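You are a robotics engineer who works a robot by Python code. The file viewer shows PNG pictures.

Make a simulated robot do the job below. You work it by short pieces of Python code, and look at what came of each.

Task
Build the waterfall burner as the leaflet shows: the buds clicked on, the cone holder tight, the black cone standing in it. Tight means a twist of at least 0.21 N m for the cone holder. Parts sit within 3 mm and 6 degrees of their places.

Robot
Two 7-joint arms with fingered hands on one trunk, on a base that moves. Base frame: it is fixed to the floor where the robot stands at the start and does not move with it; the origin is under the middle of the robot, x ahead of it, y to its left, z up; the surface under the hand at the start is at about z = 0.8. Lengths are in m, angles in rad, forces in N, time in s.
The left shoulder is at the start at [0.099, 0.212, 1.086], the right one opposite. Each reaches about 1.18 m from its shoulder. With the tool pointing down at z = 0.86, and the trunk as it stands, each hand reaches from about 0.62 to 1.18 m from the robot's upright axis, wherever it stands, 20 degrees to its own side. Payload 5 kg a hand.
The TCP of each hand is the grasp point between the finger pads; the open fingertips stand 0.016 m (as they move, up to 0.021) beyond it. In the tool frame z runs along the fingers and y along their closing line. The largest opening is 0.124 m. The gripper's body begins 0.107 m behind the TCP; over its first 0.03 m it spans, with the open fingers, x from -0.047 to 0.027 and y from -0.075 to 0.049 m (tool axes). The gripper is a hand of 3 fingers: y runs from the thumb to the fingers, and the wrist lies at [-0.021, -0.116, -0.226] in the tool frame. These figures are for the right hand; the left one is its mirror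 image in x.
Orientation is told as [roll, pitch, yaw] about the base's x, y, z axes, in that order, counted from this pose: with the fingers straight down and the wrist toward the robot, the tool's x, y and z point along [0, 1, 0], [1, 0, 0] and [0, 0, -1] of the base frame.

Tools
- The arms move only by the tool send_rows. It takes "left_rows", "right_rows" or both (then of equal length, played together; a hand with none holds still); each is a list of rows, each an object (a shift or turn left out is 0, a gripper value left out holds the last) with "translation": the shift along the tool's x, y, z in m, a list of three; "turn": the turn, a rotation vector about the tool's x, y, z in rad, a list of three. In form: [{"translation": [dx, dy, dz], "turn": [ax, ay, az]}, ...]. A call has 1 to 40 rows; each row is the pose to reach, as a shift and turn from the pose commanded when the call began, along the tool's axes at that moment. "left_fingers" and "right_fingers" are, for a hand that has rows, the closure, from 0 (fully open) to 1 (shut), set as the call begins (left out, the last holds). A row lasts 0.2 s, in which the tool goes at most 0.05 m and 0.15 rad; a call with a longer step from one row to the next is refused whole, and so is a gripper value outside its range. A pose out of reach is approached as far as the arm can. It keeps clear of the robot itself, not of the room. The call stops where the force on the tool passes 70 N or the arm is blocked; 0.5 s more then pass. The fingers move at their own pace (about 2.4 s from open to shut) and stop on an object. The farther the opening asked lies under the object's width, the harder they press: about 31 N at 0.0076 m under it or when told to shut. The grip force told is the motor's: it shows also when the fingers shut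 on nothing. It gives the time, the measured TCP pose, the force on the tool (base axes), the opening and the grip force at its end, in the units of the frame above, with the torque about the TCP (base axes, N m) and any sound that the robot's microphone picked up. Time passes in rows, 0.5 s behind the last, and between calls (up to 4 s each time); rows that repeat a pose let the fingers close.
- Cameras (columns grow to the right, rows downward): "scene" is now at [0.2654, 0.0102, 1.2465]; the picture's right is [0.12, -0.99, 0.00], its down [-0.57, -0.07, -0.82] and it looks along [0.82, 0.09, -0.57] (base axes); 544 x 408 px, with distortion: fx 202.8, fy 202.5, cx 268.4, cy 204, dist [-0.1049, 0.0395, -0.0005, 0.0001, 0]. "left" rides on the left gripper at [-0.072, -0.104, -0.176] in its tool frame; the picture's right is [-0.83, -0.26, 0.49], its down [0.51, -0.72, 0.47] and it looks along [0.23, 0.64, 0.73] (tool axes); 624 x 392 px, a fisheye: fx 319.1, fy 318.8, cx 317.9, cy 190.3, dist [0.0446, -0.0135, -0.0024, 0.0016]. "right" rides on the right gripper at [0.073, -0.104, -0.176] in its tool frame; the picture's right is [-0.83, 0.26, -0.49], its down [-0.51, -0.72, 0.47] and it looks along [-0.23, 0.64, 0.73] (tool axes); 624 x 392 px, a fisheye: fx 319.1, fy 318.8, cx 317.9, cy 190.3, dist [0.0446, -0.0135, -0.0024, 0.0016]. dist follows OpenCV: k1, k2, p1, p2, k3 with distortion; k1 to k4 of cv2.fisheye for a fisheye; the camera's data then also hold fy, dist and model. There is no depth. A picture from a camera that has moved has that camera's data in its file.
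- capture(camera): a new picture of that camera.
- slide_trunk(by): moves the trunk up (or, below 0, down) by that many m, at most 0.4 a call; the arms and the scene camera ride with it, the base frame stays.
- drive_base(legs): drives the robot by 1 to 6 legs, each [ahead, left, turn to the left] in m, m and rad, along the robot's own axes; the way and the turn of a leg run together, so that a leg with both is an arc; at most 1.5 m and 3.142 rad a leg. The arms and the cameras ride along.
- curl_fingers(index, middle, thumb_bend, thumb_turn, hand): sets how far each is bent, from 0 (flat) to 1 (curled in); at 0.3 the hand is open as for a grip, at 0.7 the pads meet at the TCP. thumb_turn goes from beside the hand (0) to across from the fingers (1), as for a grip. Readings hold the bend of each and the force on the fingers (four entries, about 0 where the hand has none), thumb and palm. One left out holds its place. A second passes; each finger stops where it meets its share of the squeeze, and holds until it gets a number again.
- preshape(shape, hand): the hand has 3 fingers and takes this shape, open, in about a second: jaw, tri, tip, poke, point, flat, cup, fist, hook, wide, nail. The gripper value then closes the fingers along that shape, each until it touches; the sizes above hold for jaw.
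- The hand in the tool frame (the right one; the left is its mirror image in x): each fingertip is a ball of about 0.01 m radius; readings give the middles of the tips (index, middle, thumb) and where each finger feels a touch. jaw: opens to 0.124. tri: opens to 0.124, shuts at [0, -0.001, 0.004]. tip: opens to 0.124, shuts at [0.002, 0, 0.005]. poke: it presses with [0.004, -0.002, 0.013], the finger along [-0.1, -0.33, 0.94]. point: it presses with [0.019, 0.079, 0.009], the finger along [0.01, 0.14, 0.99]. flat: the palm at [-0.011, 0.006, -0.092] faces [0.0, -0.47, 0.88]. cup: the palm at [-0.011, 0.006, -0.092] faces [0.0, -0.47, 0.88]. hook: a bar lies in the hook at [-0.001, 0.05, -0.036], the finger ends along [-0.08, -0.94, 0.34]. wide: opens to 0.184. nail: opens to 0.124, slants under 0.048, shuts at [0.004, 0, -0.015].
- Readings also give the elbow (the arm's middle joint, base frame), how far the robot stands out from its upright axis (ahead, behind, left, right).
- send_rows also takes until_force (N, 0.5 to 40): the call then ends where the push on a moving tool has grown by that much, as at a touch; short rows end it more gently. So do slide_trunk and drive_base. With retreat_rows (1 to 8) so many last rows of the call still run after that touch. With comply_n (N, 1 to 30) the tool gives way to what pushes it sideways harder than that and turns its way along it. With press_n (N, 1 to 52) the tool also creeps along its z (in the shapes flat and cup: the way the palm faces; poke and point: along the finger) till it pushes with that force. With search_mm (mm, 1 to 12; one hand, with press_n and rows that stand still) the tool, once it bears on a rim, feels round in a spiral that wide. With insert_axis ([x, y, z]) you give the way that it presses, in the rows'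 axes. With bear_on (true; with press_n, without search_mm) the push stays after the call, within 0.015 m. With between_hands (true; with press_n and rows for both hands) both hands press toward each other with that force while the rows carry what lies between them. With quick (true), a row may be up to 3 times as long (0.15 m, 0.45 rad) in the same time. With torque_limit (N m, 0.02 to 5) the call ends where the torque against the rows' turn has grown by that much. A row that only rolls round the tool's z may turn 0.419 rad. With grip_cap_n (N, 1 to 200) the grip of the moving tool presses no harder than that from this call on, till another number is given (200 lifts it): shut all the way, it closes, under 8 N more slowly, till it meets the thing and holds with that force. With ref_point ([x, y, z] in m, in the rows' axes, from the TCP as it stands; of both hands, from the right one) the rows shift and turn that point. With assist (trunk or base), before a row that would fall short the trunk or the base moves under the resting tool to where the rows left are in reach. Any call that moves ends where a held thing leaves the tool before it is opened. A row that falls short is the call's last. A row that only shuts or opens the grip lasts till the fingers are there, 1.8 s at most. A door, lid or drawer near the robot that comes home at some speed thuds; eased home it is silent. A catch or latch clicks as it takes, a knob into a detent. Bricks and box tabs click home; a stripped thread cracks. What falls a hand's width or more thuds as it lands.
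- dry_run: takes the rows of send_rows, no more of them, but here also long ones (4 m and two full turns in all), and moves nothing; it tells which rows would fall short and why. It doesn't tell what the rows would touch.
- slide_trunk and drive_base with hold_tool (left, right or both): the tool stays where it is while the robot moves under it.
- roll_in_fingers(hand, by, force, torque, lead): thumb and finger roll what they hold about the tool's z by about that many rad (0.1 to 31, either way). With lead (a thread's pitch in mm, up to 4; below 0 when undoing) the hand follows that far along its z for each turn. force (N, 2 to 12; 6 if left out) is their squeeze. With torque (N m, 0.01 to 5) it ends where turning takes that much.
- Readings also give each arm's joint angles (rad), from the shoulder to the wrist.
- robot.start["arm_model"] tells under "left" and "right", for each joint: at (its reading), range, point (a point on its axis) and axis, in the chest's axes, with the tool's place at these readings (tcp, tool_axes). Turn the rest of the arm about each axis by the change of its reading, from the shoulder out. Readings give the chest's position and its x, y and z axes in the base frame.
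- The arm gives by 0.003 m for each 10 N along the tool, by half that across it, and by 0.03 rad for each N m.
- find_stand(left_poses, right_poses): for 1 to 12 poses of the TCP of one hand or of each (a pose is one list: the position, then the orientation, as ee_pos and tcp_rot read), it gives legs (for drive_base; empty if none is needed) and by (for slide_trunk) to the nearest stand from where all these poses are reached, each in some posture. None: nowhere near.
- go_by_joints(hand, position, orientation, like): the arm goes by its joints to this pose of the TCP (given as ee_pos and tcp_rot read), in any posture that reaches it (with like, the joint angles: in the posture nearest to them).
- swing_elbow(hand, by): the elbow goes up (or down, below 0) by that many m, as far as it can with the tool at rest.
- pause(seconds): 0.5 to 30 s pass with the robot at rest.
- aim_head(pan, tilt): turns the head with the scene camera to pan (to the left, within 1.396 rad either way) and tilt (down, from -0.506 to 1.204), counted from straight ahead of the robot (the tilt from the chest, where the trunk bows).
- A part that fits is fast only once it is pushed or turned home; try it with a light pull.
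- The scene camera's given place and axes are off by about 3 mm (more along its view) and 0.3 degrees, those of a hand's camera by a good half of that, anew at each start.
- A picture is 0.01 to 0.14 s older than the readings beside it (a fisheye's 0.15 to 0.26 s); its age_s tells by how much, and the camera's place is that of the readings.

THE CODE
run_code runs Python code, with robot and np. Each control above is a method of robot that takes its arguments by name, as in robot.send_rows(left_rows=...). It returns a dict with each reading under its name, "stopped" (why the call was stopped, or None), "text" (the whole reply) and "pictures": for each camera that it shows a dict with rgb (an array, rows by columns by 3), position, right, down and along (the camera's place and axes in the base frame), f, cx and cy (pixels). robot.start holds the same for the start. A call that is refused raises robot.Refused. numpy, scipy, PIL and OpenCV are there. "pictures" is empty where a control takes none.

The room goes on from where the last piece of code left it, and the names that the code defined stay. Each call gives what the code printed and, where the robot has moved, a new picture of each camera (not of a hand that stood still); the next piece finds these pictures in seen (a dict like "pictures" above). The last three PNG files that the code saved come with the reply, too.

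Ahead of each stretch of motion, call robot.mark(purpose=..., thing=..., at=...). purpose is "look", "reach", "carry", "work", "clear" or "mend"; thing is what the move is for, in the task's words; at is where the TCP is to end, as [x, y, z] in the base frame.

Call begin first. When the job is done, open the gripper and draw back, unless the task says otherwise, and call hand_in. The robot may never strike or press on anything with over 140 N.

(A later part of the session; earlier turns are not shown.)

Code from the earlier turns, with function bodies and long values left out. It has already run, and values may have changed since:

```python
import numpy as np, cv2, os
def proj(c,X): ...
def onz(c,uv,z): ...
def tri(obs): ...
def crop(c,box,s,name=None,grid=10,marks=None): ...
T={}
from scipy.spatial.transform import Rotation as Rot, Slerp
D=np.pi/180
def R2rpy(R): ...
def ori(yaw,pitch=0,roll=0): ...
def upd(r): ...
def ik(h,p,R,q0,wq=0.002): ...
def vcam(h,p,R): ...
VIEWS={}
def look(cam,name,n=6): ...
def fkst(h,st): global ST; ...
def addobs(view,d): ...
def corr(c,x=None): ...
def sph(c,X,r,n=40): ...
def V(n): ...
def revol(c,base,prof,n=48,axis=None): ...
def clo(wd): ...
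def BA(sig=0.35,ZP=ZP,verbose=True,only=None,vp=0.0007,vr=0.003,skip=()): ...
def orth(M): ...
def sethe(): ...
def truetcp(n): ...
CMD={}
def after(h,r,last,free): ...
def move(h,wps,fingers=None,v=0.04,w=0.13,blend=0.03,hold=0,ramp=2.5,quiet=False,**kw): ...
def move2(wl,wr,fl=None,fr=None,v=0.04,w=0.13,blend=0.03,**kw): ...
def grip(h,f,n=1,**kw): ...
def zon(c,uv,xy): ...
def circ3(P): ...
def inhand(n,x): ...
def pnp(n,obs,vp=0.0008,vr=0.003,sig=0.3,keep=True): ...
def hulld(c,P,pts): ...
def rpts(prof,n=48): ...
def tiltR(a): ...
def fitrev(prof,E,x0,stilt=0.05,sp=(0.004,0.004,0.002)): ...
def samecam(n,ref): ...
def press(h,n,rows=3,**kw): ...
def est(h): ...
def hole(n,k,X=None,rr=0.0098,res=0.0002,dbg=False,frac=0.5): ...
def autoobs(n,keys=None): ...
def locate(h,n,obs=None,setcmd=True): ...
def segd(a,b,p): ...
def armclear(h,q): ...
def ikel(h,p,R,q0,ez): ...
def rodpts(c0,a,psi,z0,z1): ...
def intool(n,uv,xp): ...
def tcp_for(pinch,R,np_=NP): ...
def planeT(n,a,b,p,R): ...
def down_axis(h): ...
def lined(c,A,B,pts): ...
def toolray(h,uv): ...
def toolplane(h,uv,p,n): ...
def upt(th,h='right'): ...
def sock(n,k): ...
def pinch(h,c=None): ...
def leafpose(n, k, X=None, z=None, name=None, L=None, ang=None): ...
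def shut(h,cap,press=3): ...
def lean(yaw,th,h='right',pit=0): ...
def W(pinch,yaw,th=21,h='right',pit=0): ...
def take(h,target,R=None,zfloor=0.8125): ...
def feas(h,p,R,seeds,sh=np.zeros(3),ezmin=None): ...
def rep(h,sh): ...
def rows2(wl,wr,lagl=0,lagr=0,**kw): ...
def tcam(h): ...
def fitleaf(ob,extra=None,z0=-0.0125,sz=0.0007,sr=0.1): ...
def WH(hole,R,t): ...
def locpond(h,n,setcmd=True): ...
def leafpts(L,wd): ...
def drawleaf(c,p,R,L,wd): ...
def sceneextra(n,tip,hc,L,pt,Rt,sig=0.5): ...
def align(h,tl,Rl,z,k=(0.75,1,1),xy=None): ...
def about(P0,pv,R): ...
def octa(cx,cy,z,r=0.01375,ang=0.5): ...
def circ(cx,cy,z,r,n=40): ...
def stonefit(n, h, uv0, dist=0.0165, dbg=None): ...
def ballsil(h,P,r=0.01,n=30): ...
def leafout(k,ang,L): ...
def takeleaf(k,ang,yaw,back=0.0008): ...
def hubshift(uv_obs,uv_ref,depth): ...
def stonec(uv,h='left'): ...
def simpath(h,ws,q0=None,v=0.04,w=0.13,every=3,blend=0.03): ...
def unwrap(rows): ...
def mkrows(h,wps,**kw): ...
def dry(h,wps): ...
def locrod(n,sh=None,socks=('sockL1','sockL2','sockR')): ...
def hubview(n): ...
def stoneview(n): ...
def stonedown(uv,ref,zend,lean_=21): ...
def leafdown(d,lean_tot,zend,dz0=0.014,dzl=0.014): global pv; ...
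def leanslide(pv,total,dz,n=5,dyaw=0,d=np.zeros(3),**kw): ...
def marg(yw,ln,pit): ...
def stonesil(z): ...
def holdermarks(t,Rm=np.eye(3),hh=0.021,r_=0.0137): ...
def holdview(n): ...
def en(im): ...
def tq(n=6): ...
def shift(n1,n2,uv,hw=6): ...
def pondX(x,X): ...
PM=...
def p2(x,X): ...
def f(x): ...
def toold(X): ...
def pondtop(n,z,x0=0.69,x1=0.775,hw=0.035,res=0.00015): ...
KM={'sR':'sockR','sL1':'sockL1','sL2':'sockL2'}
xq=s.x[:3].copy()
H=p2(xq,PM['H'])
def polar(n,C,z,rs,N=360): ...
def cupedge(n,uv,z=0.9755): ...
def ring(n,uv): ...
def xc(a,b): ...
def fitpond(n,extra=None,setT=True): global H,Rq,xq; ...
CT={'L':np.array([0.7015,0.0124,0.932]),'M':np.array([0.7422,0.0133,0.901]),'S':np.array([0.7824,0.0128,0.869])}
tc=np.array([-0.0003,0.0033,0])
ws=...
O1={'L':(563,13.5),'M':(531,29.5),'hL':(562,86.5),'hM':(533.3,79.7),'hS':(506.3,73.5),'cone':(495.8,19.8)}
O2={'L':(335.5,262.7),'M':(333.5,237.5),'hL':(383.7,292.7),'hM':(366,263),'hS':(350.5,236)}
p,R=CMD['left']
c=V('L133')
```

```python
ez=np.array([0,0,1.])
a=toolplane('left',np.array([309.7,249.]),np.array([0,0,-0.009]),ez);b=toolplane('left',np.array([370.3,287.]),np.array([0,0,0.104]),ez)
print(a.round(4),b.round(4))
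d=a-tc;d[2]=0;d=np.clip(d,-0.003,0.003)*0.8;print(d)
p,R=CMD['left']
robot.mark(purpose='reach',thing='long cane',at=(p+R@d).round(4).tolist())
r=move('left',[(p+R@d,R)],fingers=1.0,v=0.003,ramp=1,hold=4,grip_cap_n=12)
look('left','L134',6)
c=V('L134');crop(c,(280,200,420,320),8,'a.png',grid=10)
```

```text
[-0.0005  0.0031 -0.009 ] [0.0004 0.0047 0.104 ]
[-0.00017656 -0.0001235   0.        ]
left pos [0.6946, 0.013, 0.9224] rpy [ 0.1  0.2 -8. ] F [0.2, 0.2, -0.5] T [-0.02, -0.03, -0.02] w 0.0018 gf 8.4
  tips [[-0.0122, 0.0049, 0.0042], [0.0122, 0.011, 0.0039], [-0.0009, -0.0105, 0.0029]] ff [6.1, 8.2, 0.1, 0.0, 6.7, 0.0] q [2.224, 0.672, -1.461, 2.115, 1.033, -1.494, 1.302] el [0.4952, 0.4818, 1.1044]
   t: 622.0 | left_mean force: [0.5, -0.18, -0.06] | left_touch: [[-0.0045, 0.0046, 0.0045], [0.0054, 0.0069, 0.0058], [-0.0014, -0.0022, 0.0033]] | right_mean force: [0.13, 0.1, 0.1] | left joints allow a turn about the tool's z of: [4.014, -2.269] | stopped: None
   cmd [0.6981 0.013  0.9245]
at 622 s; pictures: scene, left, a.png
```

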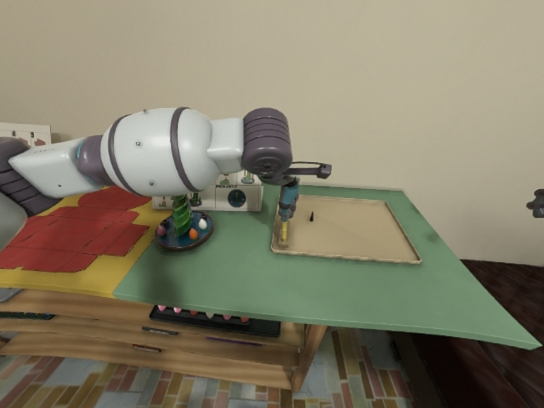

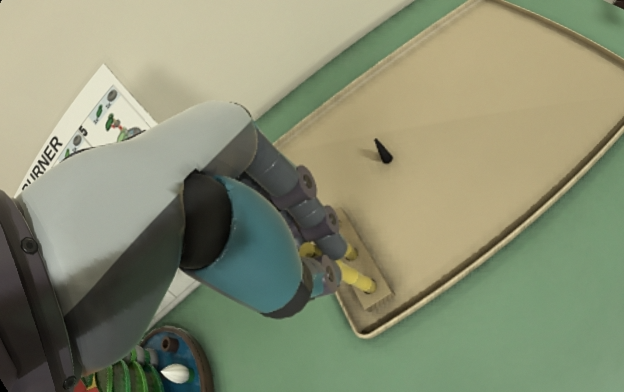

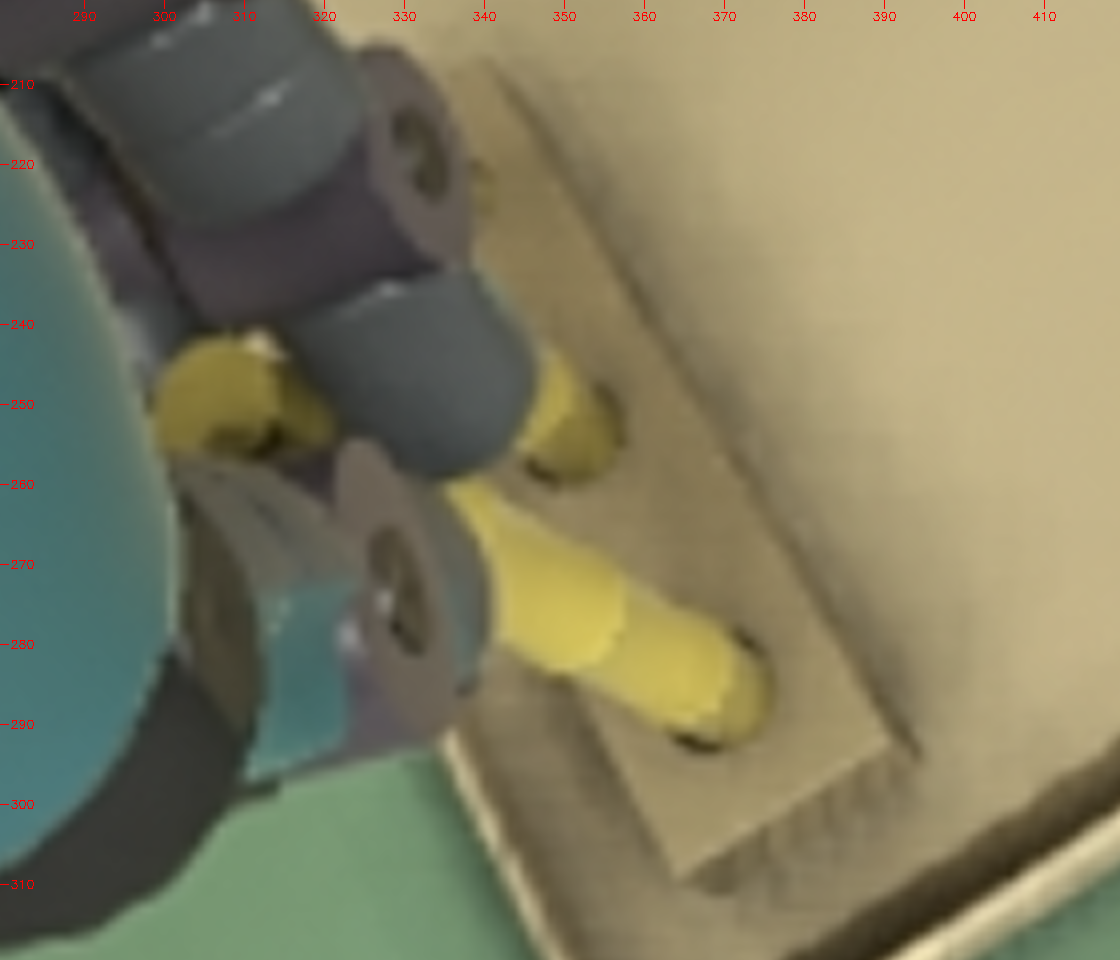

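```python
p,R=CMD['left']
robot.mark(purpose='carry',thing='long cane',at=[0.763,0.397,0.938])
r=move('left',[(p+[0,0,0.04],R)],v=0.01,ramp=1.5)
look('left','L135',8);look('scene','S33',6);VIEWS['S33']['dx']=np.zeros(6)
def canemarks(top_,bot,r_=0.0055): return proj(tcam('left'),np.vstack([circ(*top_,r_,20),circ(*bot,r_,20)]))
c=V('L135');crop(c,(280,220,400,320),10,'a.png',grid=10,marks=canemarks((0.001,0.003,-0.009),(0.001,0.0047,0.121)))
pe,Re=est('left');crop(V('S33'),(262,190,312,255),14,'b.png',grid=5,marks=proj(V('S33'),[pe+Re@np.array([0.001,0.003+0.013*z,z]) for z in np.linspace(-0.009,0.121,8)]))
```

```text
left pos [0.6955, 0.0124, 0.9635] rpy [ 0.1  0.2 -8. ] F [-0.6, 0.6, 0.5] T [0.0, 0.01, -0.01] w 0.0021 gf 8.3
  tips [[-0.0122, 0.0049, 0.0042], [0.0122, 0.011, 0.0039], [-0.0008, -0.0098, 0.0028]] ff [6.1, 8.2, 0.0, 0.0, 6.9, 0.0] q [2.276, 0.665, -1.424, 2.096, 1.103, -1.525, 1.278] el [0.4957, 0.4794, 1.1209]
   t: 623.7 | left_touch: [[-0.0045, 0.0048, 0.003], [0.0053, 0.0075, 0.0042], [-0.001, -0.0021, 0.0031]] | left joints allow a turn about the tool's z of: [4.014, -2.269] | stopped: None
   cmd [0.6981 0.013  0.9645]
at 624 s; pictures: scene, left, a.png, b.png
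```

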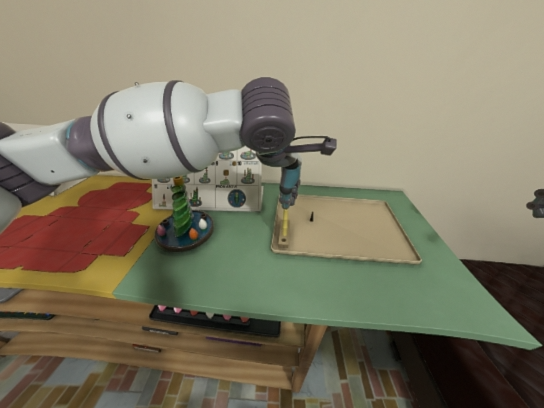

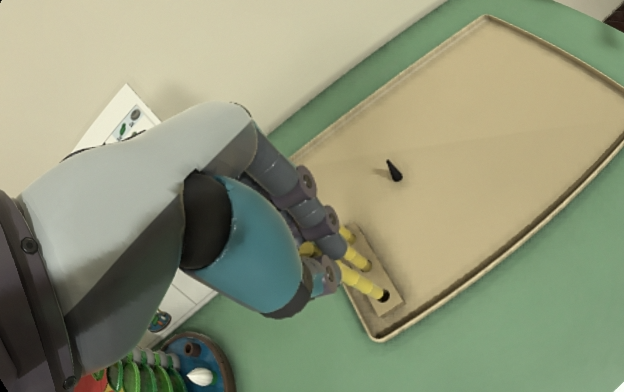

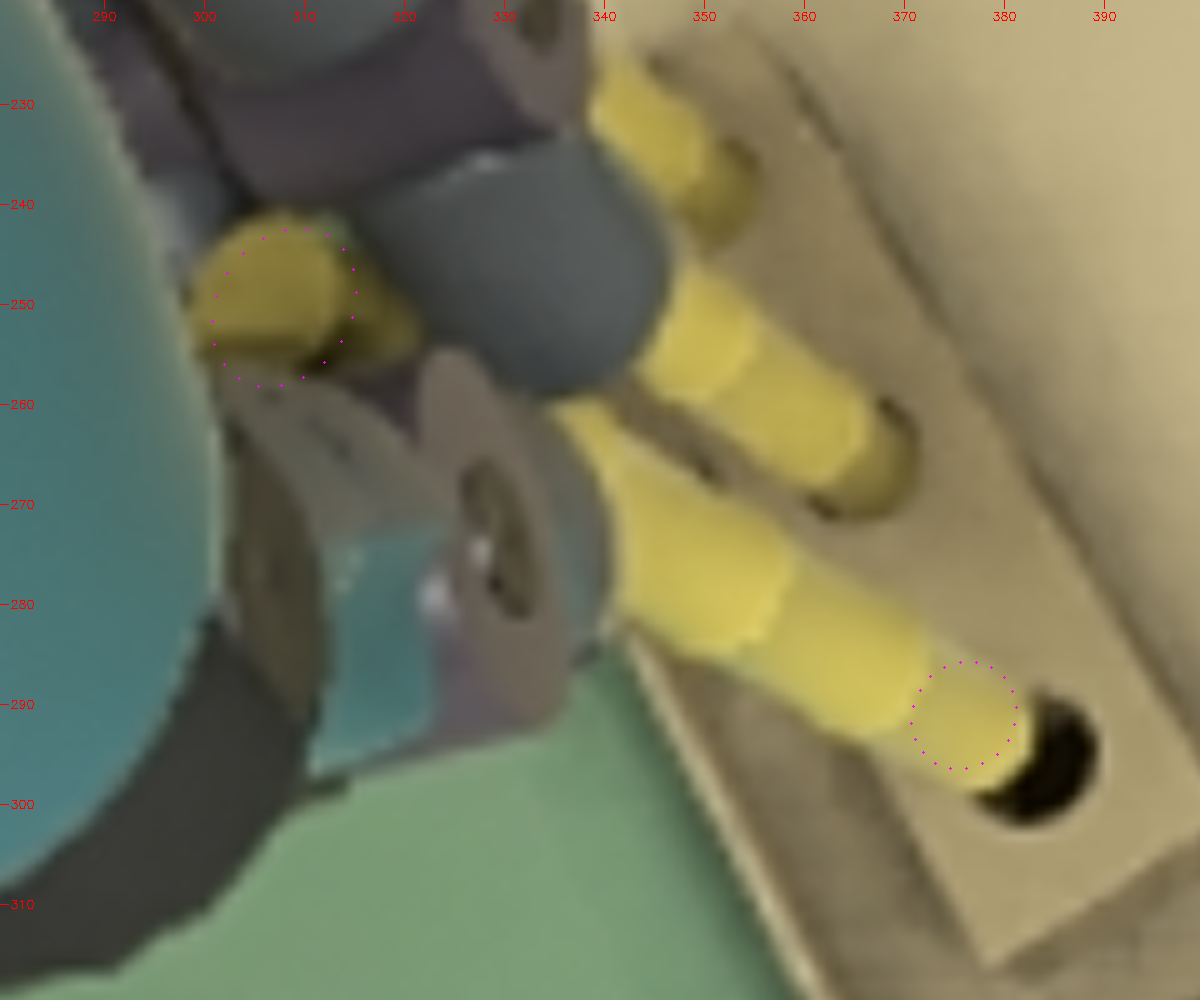

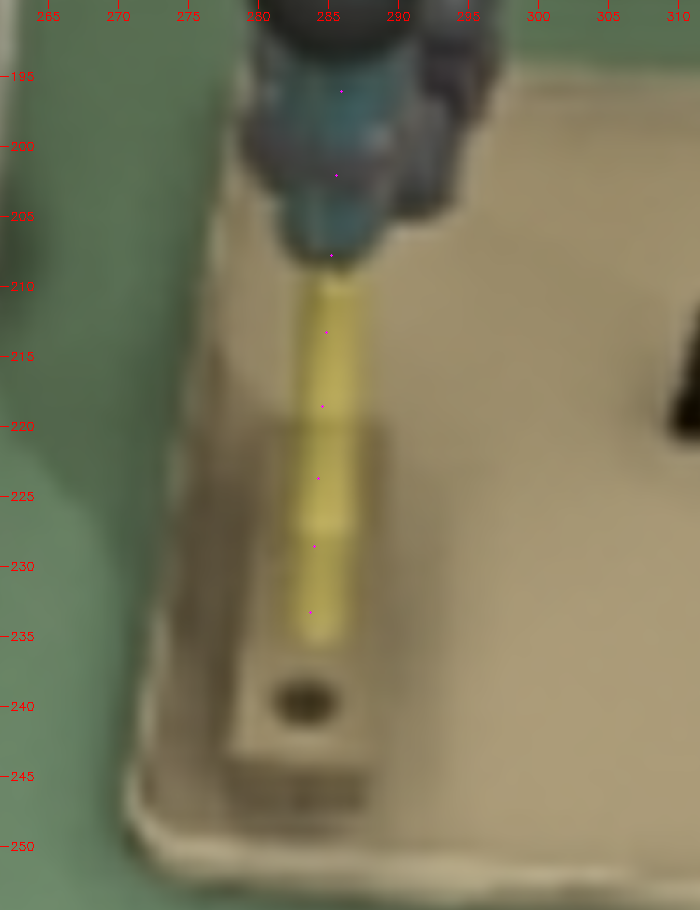

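```python
ct=toolplane('left',np.array([306.3,249.]),np.array([0,0,-0.009]),ez);cb=toolplane('left',np.array([377.7,293.3]),np.array([0,0,0.120]),ez)
print(ct.round(4),cb.round(4),np.degrees(np.arctan2(cb[:2]-ct[:2],0.129)))
Rg=ori(-8)
pf_=T['sockL1']+[0,0,0.02]-Rg@cb
p,R=CMD['left']
ws=[(np.array([0.685,0.05,1.012]),R),(np.array([0.65,0.27,1.025]),Rg),(np.array([0.67,0.40,1.02]),Rg),(pf_+[-0.01,0.004,0.025],Rg),(pf_,Rg)]
print(pf_.round(4));print(dry('left',ws)[:100])
robot.mark(purpose='carry',thing='long cane',at=(pf_-[0,0,0.036]).round(4).tolist())
r=move('left',ws,v=0.032,blend=0.035,ramp=3)
look('left','L136',8);look('scene','S34',6);VIEWS['S34']['dx']=np.zeros(6)
c=V('L136');crop(c,(320,230,440,340),10,'a.png',grid=10,marks=np.vstack([canemarks(ct,cb),proj(c,circ(*T['sockL1'],0.006,20)),proj(c,circ(*T['sockL2'],0.006,20))]))
crop(V('S34'),(135,150,235,265),9,'b.png',grid=10)
```

```text
[ 0.0018  0.0044 -0.009 ] [-1.0e-04  1.3e-03  1.2e-01] [-0.86317194 -1.36788984]
[0.7652 0.3967 0.9696]
every row is in reach
left fingertips at the last pose, as now bent (base frame): [[0.766, 0.384, 0.
left pos [0.7636, 0.3974, 0.9684] rpy [ 0.2  0.1 -8. ] F [1.3, -0.6, -1.0] T [-0.02, -0.02, 0.02] w 0.0 gf 12.1
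  tips [[-0.0122, 0.0029, 0.004], [0.0132, 0.0096, 0.0047], [-0.0006, -0.0085, 0.002]] ff [0.2, 7.2, 0.1, 0.0, 8.2, 0.1] q [2.217, 1.255, -1.367, 1.868, 1.339, -1.208, 0.503] el [0.2795, 0.6568, 1.1008]
   t: 628.1 | left_touch: [-, [0.0061, 0.0079, 0.0045], [-0.0023, -0.0012, 0.0034]] | left joints allow a turn about the tool's z of: [3.142, -2.793] | stopped: None
   cmd [0.7652 0.3967 0.9696]
at 628 s; pictures: scene, left, a.png, b.png
```

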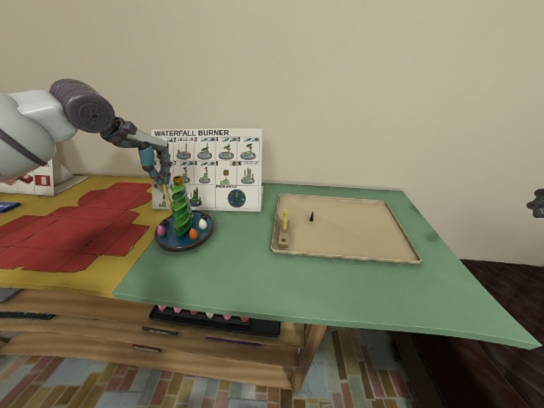

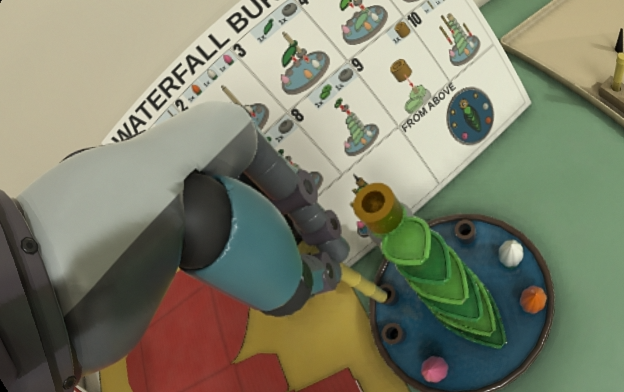

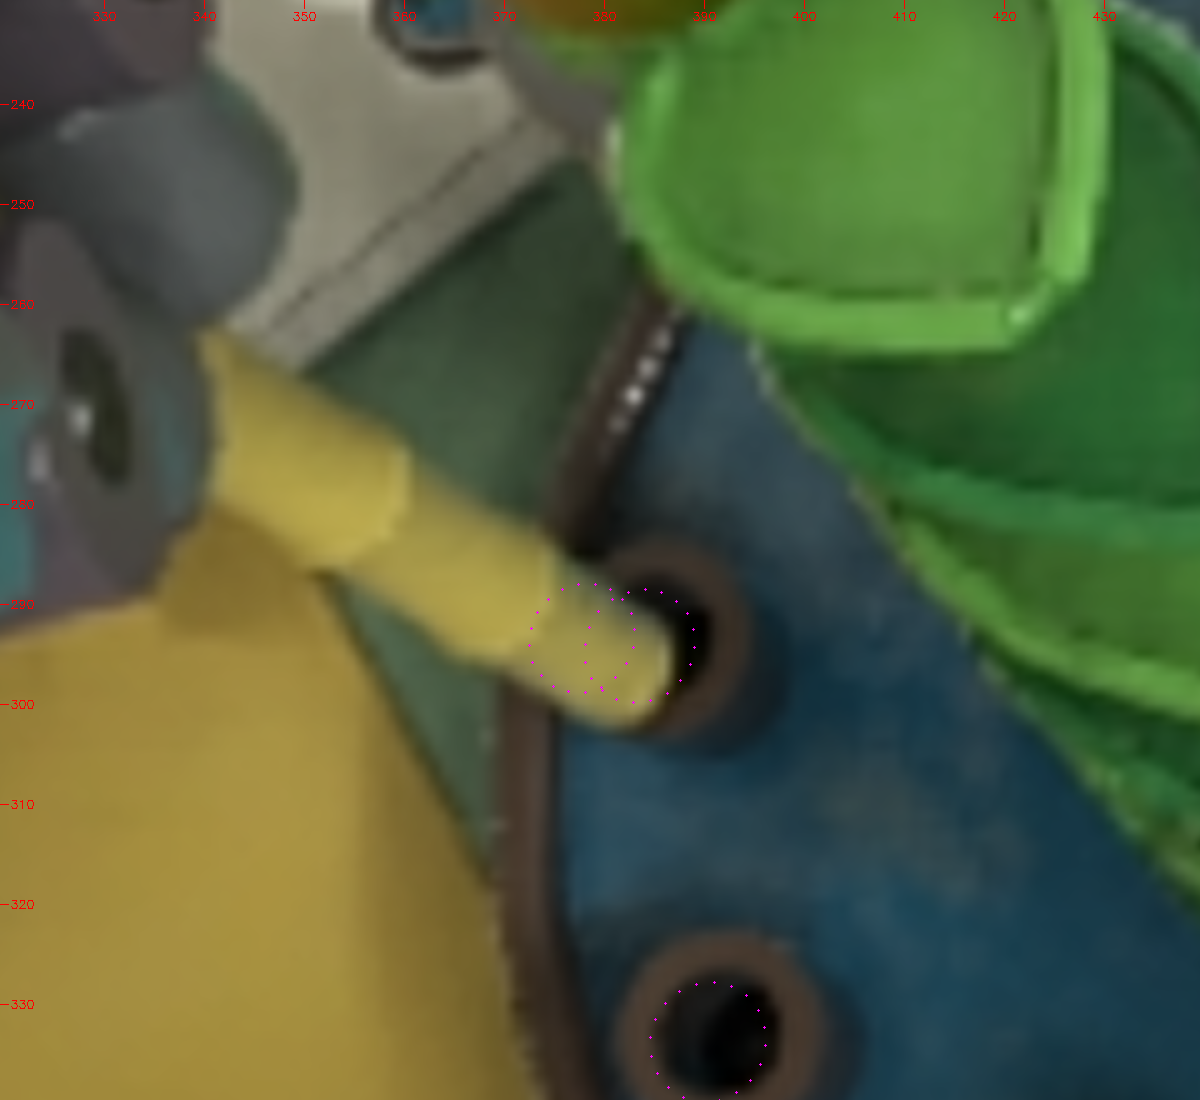

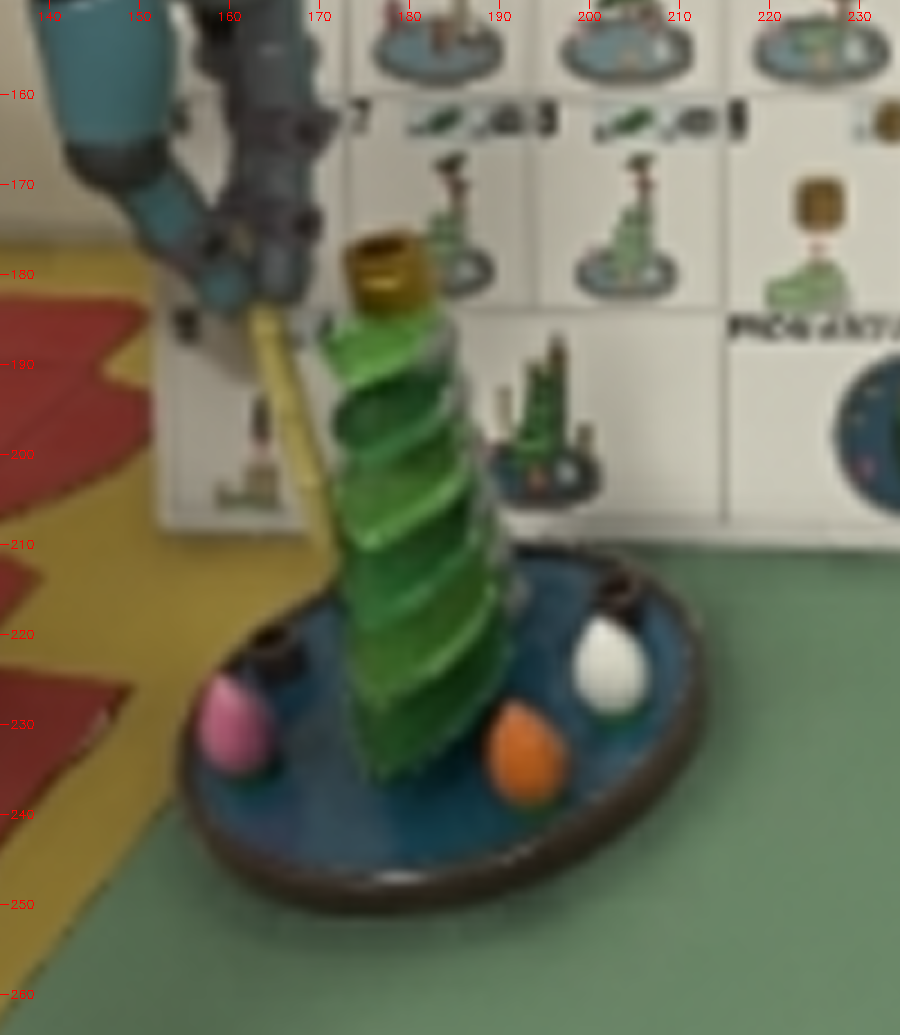

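```python
fitpond('L136',extra=None)
c=V('L136');crop(c,(285,225,405,315),10,'a.png',grid=10,marks=canemarks(ct,cb))
cb2=toolplane('left',np.array([381.3,297.1]),np.array([0,0,0.120]),ez);print(cb2.round(4))
pt,Rt=truetcp('L136');pe,Re=est('left');print(pt.round(4),pe.round(4),'bottom',(pt+Rt@cb2).round(4),'sock',T['sockL1'].round(4))
VIEWS['S34']['dx']=np.zeros(6)
T['bW']=p2(xq,PM['W']);T['bO']=p2(xq,PM['O']);T['bP']=p2(xq,PM['P']);T['Hc']=H
pnp('S34',{'Hc':(177.3,177),'sockL2':(164.6,220.9),'sockR':(203.3,214.8)},sig=0.3,keep=False)
crop(V('S34'),(150,172,190,225),18,'b.png',grid=5,marks=proj(V('S34'),[pt+Rt@(ct+(cb2-ct)*t) for t in np.linspace(0,1,12)]+[T['sockL2'],H]))
```

```text
skip sL1 (array([379.24433661, 295.37723045]), 155)
[ 0.0238 -0.0043] 9.83 cam [-0.1  0.4  0.6] [ 0.07  0.08 -0.06] res [-0.5  0.7  0.3 -0.6]
[-0.0021 -0.0039  0.12  ]
[0.7627 0.3985 0.9674] [0.7639 0.3971 0.9687] bottom [0.7585 0.3975 0.8474] sock [0.7664 0.3957 0.8296]
S34 dx [-0.2  -0.11 -0.14] [-0.04  0.09 -0.03] res [-0.3 -0.3  0.3 -0.2 -0.1  0.5]
at 628 s; pictures: a.png, b.png
```

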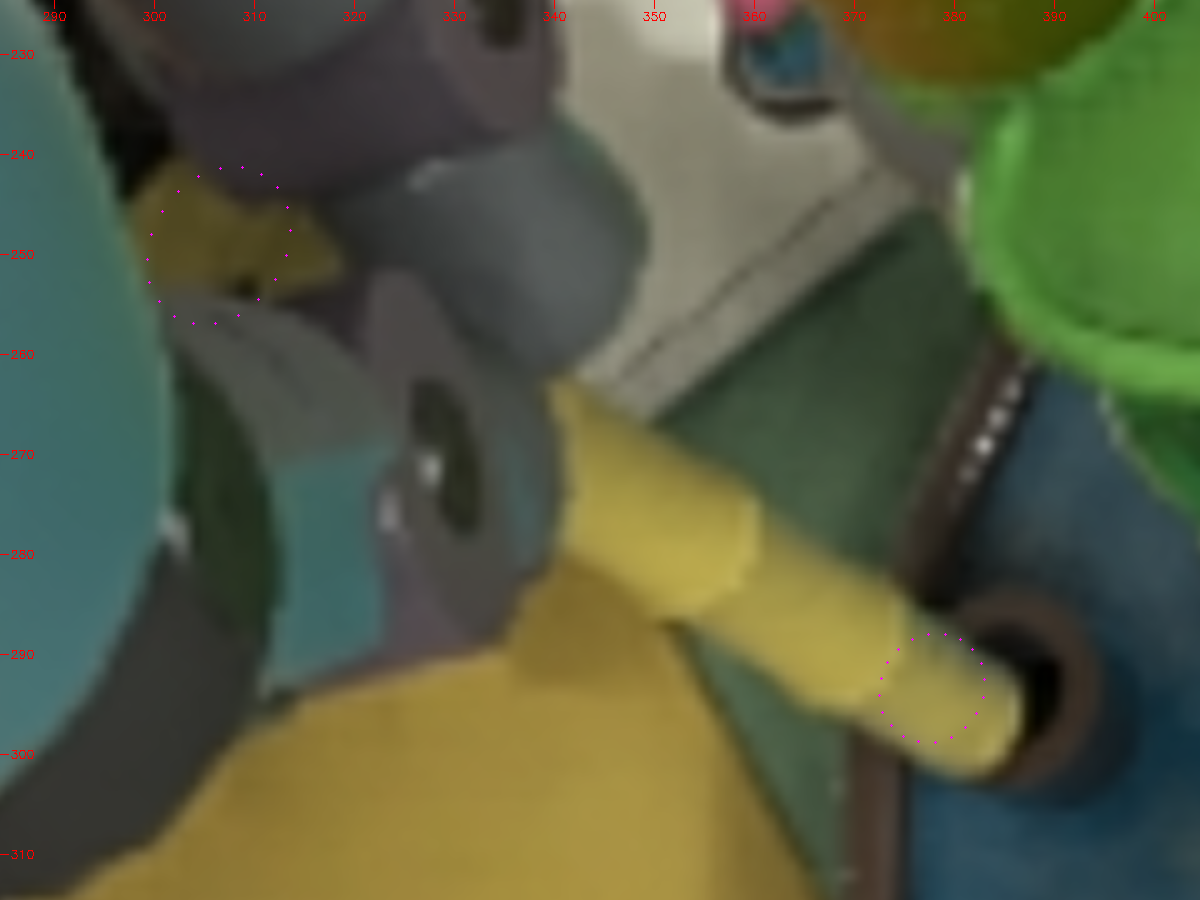

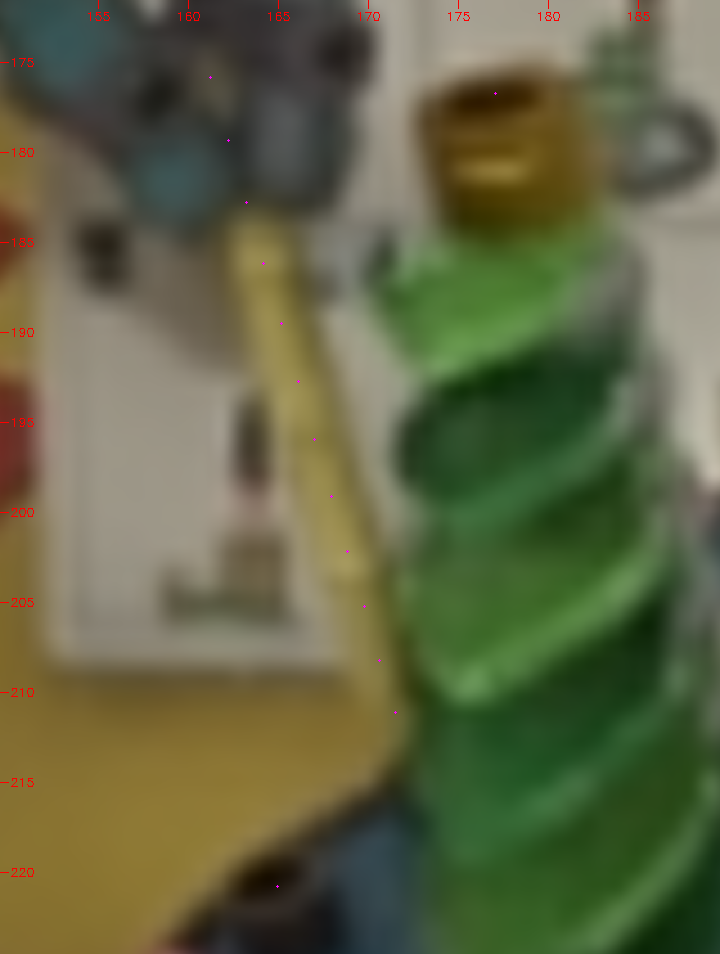

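```python
ct=np.array([0.0022,0.0046,-0.009]);cb=cb2
def upright(R,ct,cb):
    u=R@(cb-ct);u/=np.linalg.norm(u);ax=np.cross(u,[0,0,-1.]);return Rot.from_rotvec(ax/np.linalg.norm(ax)*np.arcsin(np.linalg.norm(ax))).as_matrix()@R
p,R=CMD['left'];CMD['left']=((p+pt)/2,R)
Rn=upright(R,ct,cb);print(R2rpy(Rn)/D)
tgt=WH(T['sockL1']+[0,0,0.007],Rn,cb);print(tgt[0].round(4))
robot.mark(purpose='carry',thing='long cane',at=tgt[0].round(4).tolist())
r=move('left',[tgt],v=0.005,w=0.025,ramp=1.5)
look('left','L137',8);look('scene','S35',6);VIEWS['S35']['dx']=np.zeros(6)
fitpond('L137')
c=V('L137');crop(c,(345,255,415,345),13,'a.png',grid=5,marks=np.vstack([canemarks(ct,cb),proj(c,circ(*T['sockL1'],0.006,20)),proj(c,circ(*T['sockL1'],0.0105,30)),proj(c,circ(*T['sockL2'],0.0105,30))]))
```

```text
[ 1.89889144 -3.75658236 -8.06227816]
[0.7621 0.3944 0.9566]
left pos [0.7607, 0.3924, 0.9552] rpy [ 1.7 -3.4 -8.1] F [0.3, 0.1, 0.2] T [-0.02, -0.01, 0.01] w 0.0 gf 12.5
  tips [[-0.0122, 0.0029, 0.004], [0.0132, 0.0096, 0.0047], [-0.0006, -0.0085, 0.002]] ff [0.4, 7.2, 0.0, 0.0, 8.1, 0.1] q [2.187, 1.285, -1.37, 1.932, 1.255, -1.147, 0.552] el [0.269, 0.6626, 1.0955]
   t: 629.3 | left_touch: [[-0.0039, 0.0098, -0.01], [0.006, 0.0087, 0.0043], [-0.0015, -0.0012, 0.0034]] | left joints allow a turn about the tool's z of: [3.316, -2.618] | stopped: None
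   cmd [0.7621 0.3944 0.9566]
skip sL1 (array([378.51075952, 296.04844809]), 144)
[ 0.0233 -0.0046] 9.77 cam [-0.1  0.1  0.5] [-0.    0.06 -0.02] res [-0.3  0.4  0.2 -0.4]
at 629 s; pictures: scene, left, a.png
```

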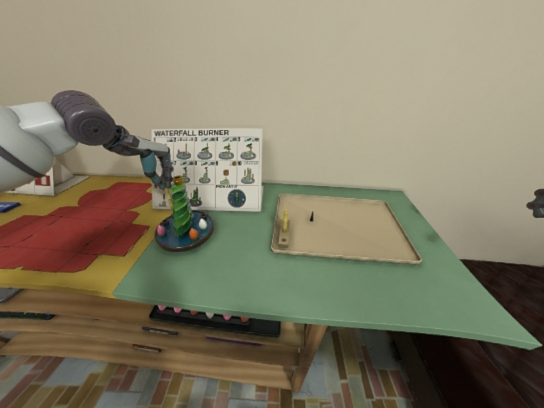

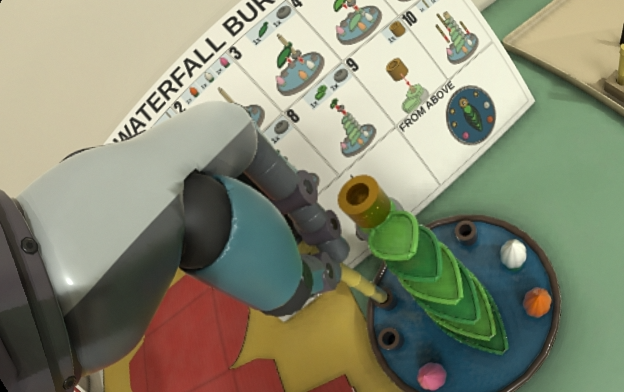

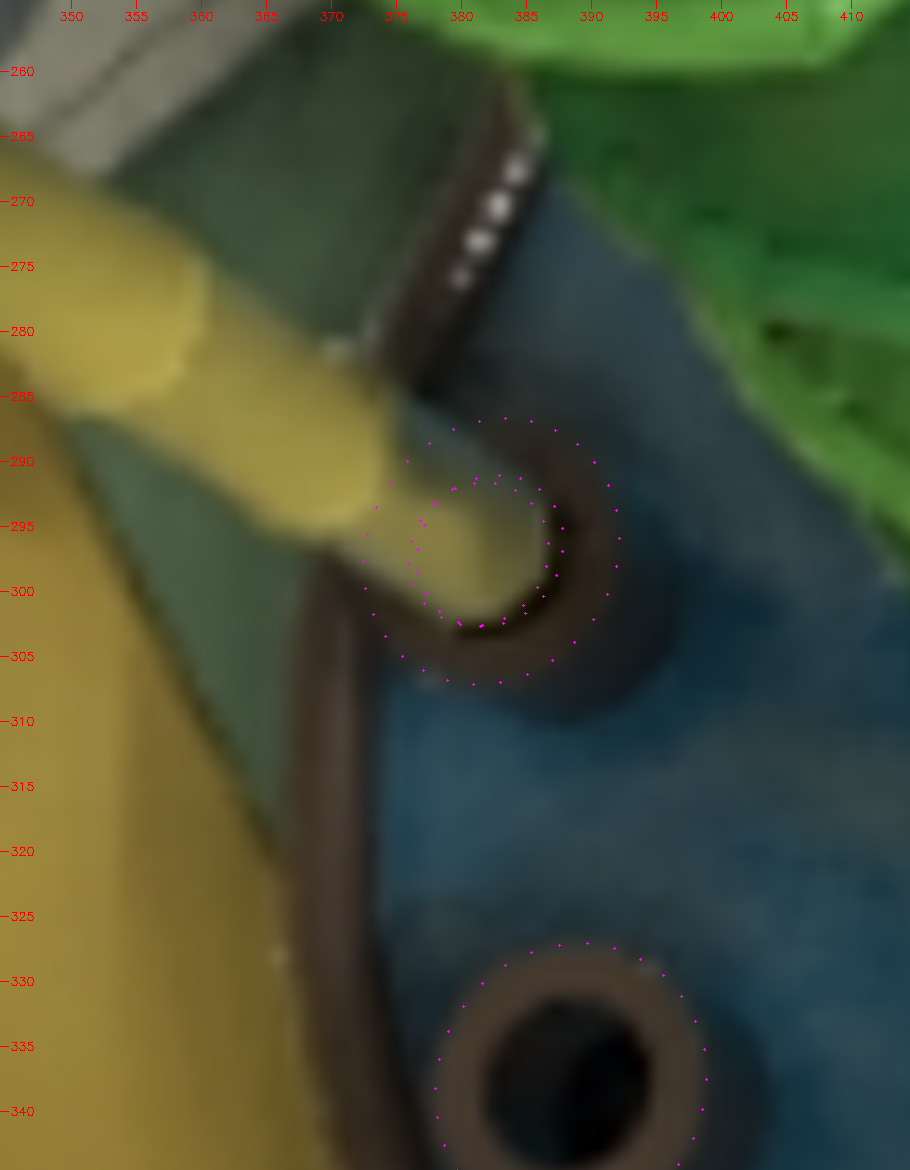

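```python
pt,Rt=truetcp('L137');pe,Re=est('left');B=pt+Rt@cb;print(pt.round(4),pe.round(4),'bottom',B.round(4),'sock',T['sockL1'].round(4))
e=np.r_[(T['sockL1']-B)[:2],0];print(e.round(4))
p,R=CMD['left']
robot.mark(purpose='work',thing='long cane',at=(p+e-[0,0,0.021]).round(4).tolist())
r=move('left',[(p+0.85*e-[0,0,0.002],R),(p+0.85*e-[0,0,0.027],R)],v=0.003,blend=0.001,ramp=1,until_force=2.5)
look('left','L138',8)
fitpond('L138');pt,Rt=truetcp('L138');print('bottom',(pt+Rt@cb).round(4))
c=V('L138');crop(c,(335,245,405,335),13,'a.png',grid=5,marks=np.vstack([canemarks(ct,cb),proj(c,circ(*T['sockL1'],0.0105,30))]))
```

```text
[0.76   0.3937 0.956 ] [0.7607 0.3928 0.9558] bottom [0.7635 0.3949 0.836 ] sock [0.766  0.3953 0.8296]
[0.0025 0.0005 0.    ]
left pos [0.7648, 0.394, 0.9323] rpy [ 1.7 -3.9 -8.1] F [0.0, 0.2, 1.0] T [0.04, 0.03, -0.02] w 0.0 gf 12.5
  tips [[-0.0122, 0.0029, 0.004], [0.0132, 0.0096, 0.0047], [-0.0006, -0.0085, 0.002]] ff [0.4, 7.5, 0.1, 0.0, 8.6, 0.0] q [2.147, 1.29, -1.375, 1.934, 1.222, -1.105, 0.562] el [0.2652, 0.662, 1.0885]
   t: 632.1 | left_touch: [[-0.0035, 0.01, -0.01], [0.0062, 0.0085, 0.0033], [-0.0023, -0.0005, 0.0033]] | left joints allow a turn about the tool's z of: [3.316, -2.443] | stopped in row 11 (left hand): the force on the tool changed by as much as was asked; the commanded pose now lies on the row's line, as far along as the tool got | stopped: stopped in row 11 (left hand): the force on the tool changed by as much as was asked; the commanded pose now lies on the row's line, as far along as the tool got
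   cmd [0.7644 0.3945 0.9329]
[ 0.0224 -0.0054] 9.39 cam [0.8 1.2 2.3] [ 0.26 -0.26  0.08] res [-3.1 -1.  10.4  4.6 -6.8 -3.1]
bottom [0.766  0.3944 0.8095]
at 632 s; pictures: scene, left, a.png
```

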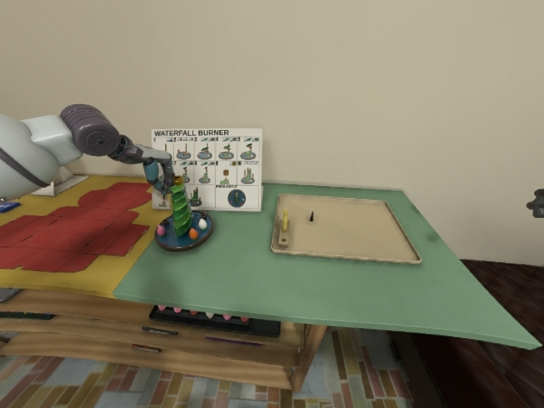

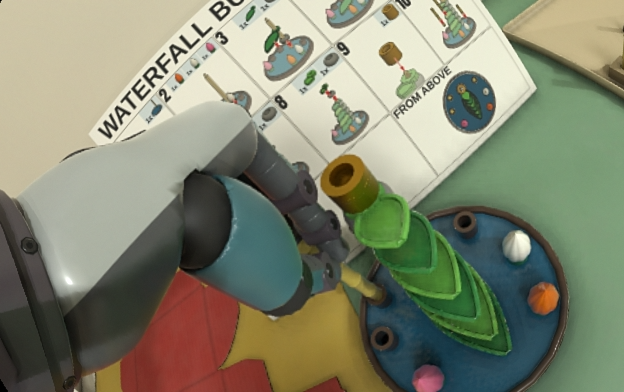

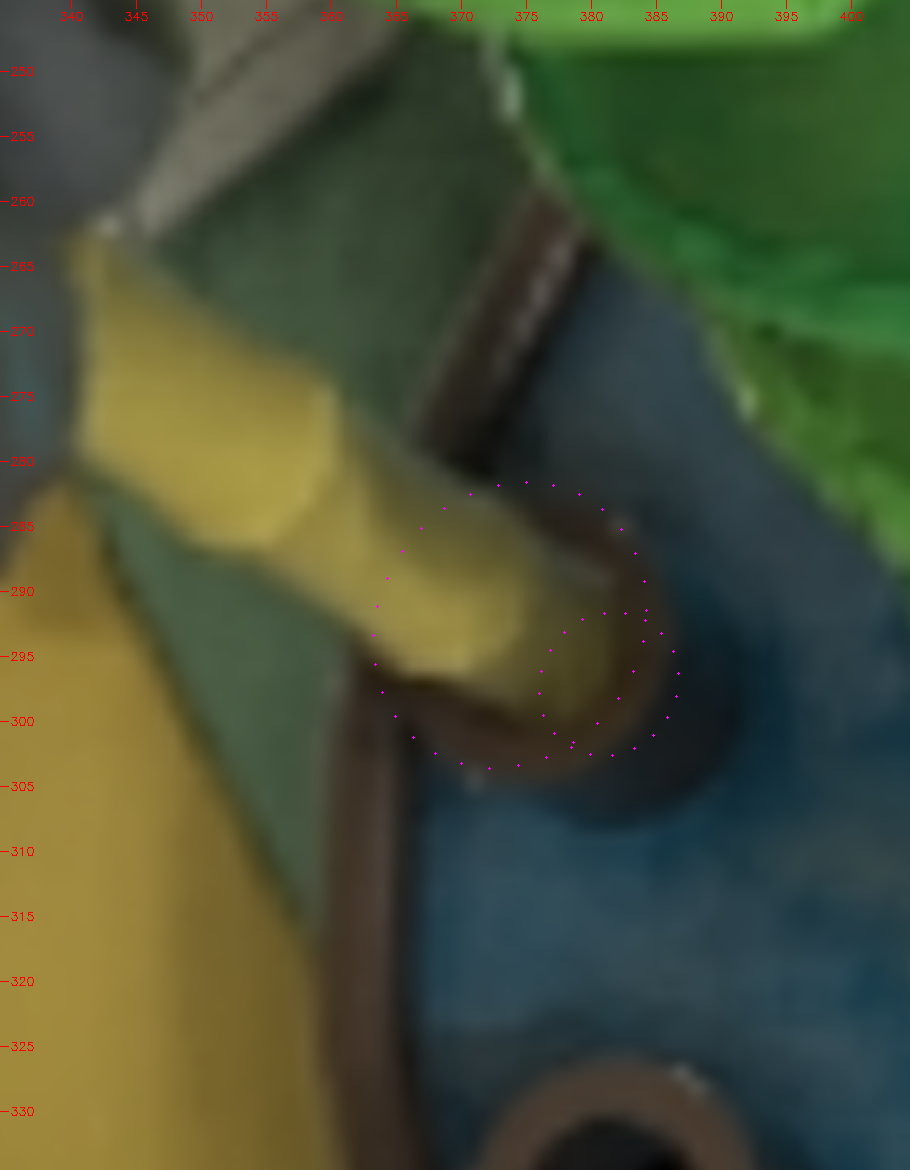

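```python
xq=np.array([0.0235,-0.0044,9.8*D]);Rq=Rot.from_rotvec([0,0,xq[2]]).as_matrix();H=p2(xq,PM['H'])
for k,kk in KM.items(): T[kk]=p2(xq,PM[k])
KM0=dict(KM);KM={'sR':'sockR','sL2':'sockL2'}
robot.mark(purpose='work',thing='long cane',at=CMD['left'][0].round(4).tolist())
r=press('left',4,rows=3,insert_axis=down_axis('left'))
robot.mark(purpose='clear',thing='long cane',at=(CMD['left'][0]+[0,0,0.08]).round(4).tolist())
r=grip('left',clo(0.022),n=1)
look('left','L139',8);fitpond('L139')
for k in KM0: T[KM0[k]]=p2(xq,PM[k])
c=V('L139');crop(c,(285,220,405,320),10,'a.png',grid=10,marks=proj(c,np.vstack([circ(*T['sockL1'],0.0105,30),circ(*T['sockL1'][:2],0.943,0.0055,20)])))
```

```text
left pos [0.7647, 0.3938, 0.932] rpy [ 1.7 -4.  -8.1] F [-0.1, -0.1, 3.7] T [-0.02, -0.04, -0.05] w 0.0 gf 12.3
  tips [[-0.0122, 0.0029, 0.004], [0.0132, 0.0096, 0.0047], [-0.0006, -0.0085, 0.002]] ff [0.5, 7.7, 0.0, 0.0, 9.0, 0.0] q [2.145, 1.29, -1.375, 1.934, 1.22, -1.103, 0.562] el [0.2643, 0.6652, 1.0875]
   t: 632.8 | left_mean force: [-0.28, -0.04, 1.92] | left_touch: [[-0.004, 0.0102, -0.0109], [0.006, 0.008, 0.0038], [-0.0015, -0.0013, 0.0024]] | right_mean force: [0.11, 0.23, -0.37] | left joints allow a turn about the tool's z of: [3.316, -2.443] | stopped: None
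left pos [0.7634, 0.3939, 0.9288] rpy [ 1.7 -3.9 -8.1] F [0.2, 0.5, 0.0] T [-0.01, 0.0, 0.03] w 0.0252 gf 0.1
  tips [[-0.0122, 0.0212, 0.0053], [0.0122, 0.0211, 0.005], [-0.0011, -0.0222, 0.003]] ff [0.0, 0.0, 0.0, 0.0, 0.0, 0.0] q [2.143, 1.29, -1.375, 1.934, 1.218, -1.101, 0.564] el [0.2643, 0.6652, 1.0875]
   t: 634.1 | left_mean force: [-0.72, 0.03, 1.3] | right_mean force: [-0.05, 0.02, -0.1] | left joints allow a turn about the tool's z of: [3.316, -2.443] | stopped: None
[ 0.0231 -0.0045] 9.82 cam [0.4 0.3 0.8] [ 0.03 -0.01 -0.02] res [-0.5  0.8  0.5 -0.7]
at 634 s; pictures: scene, left, a.png
```

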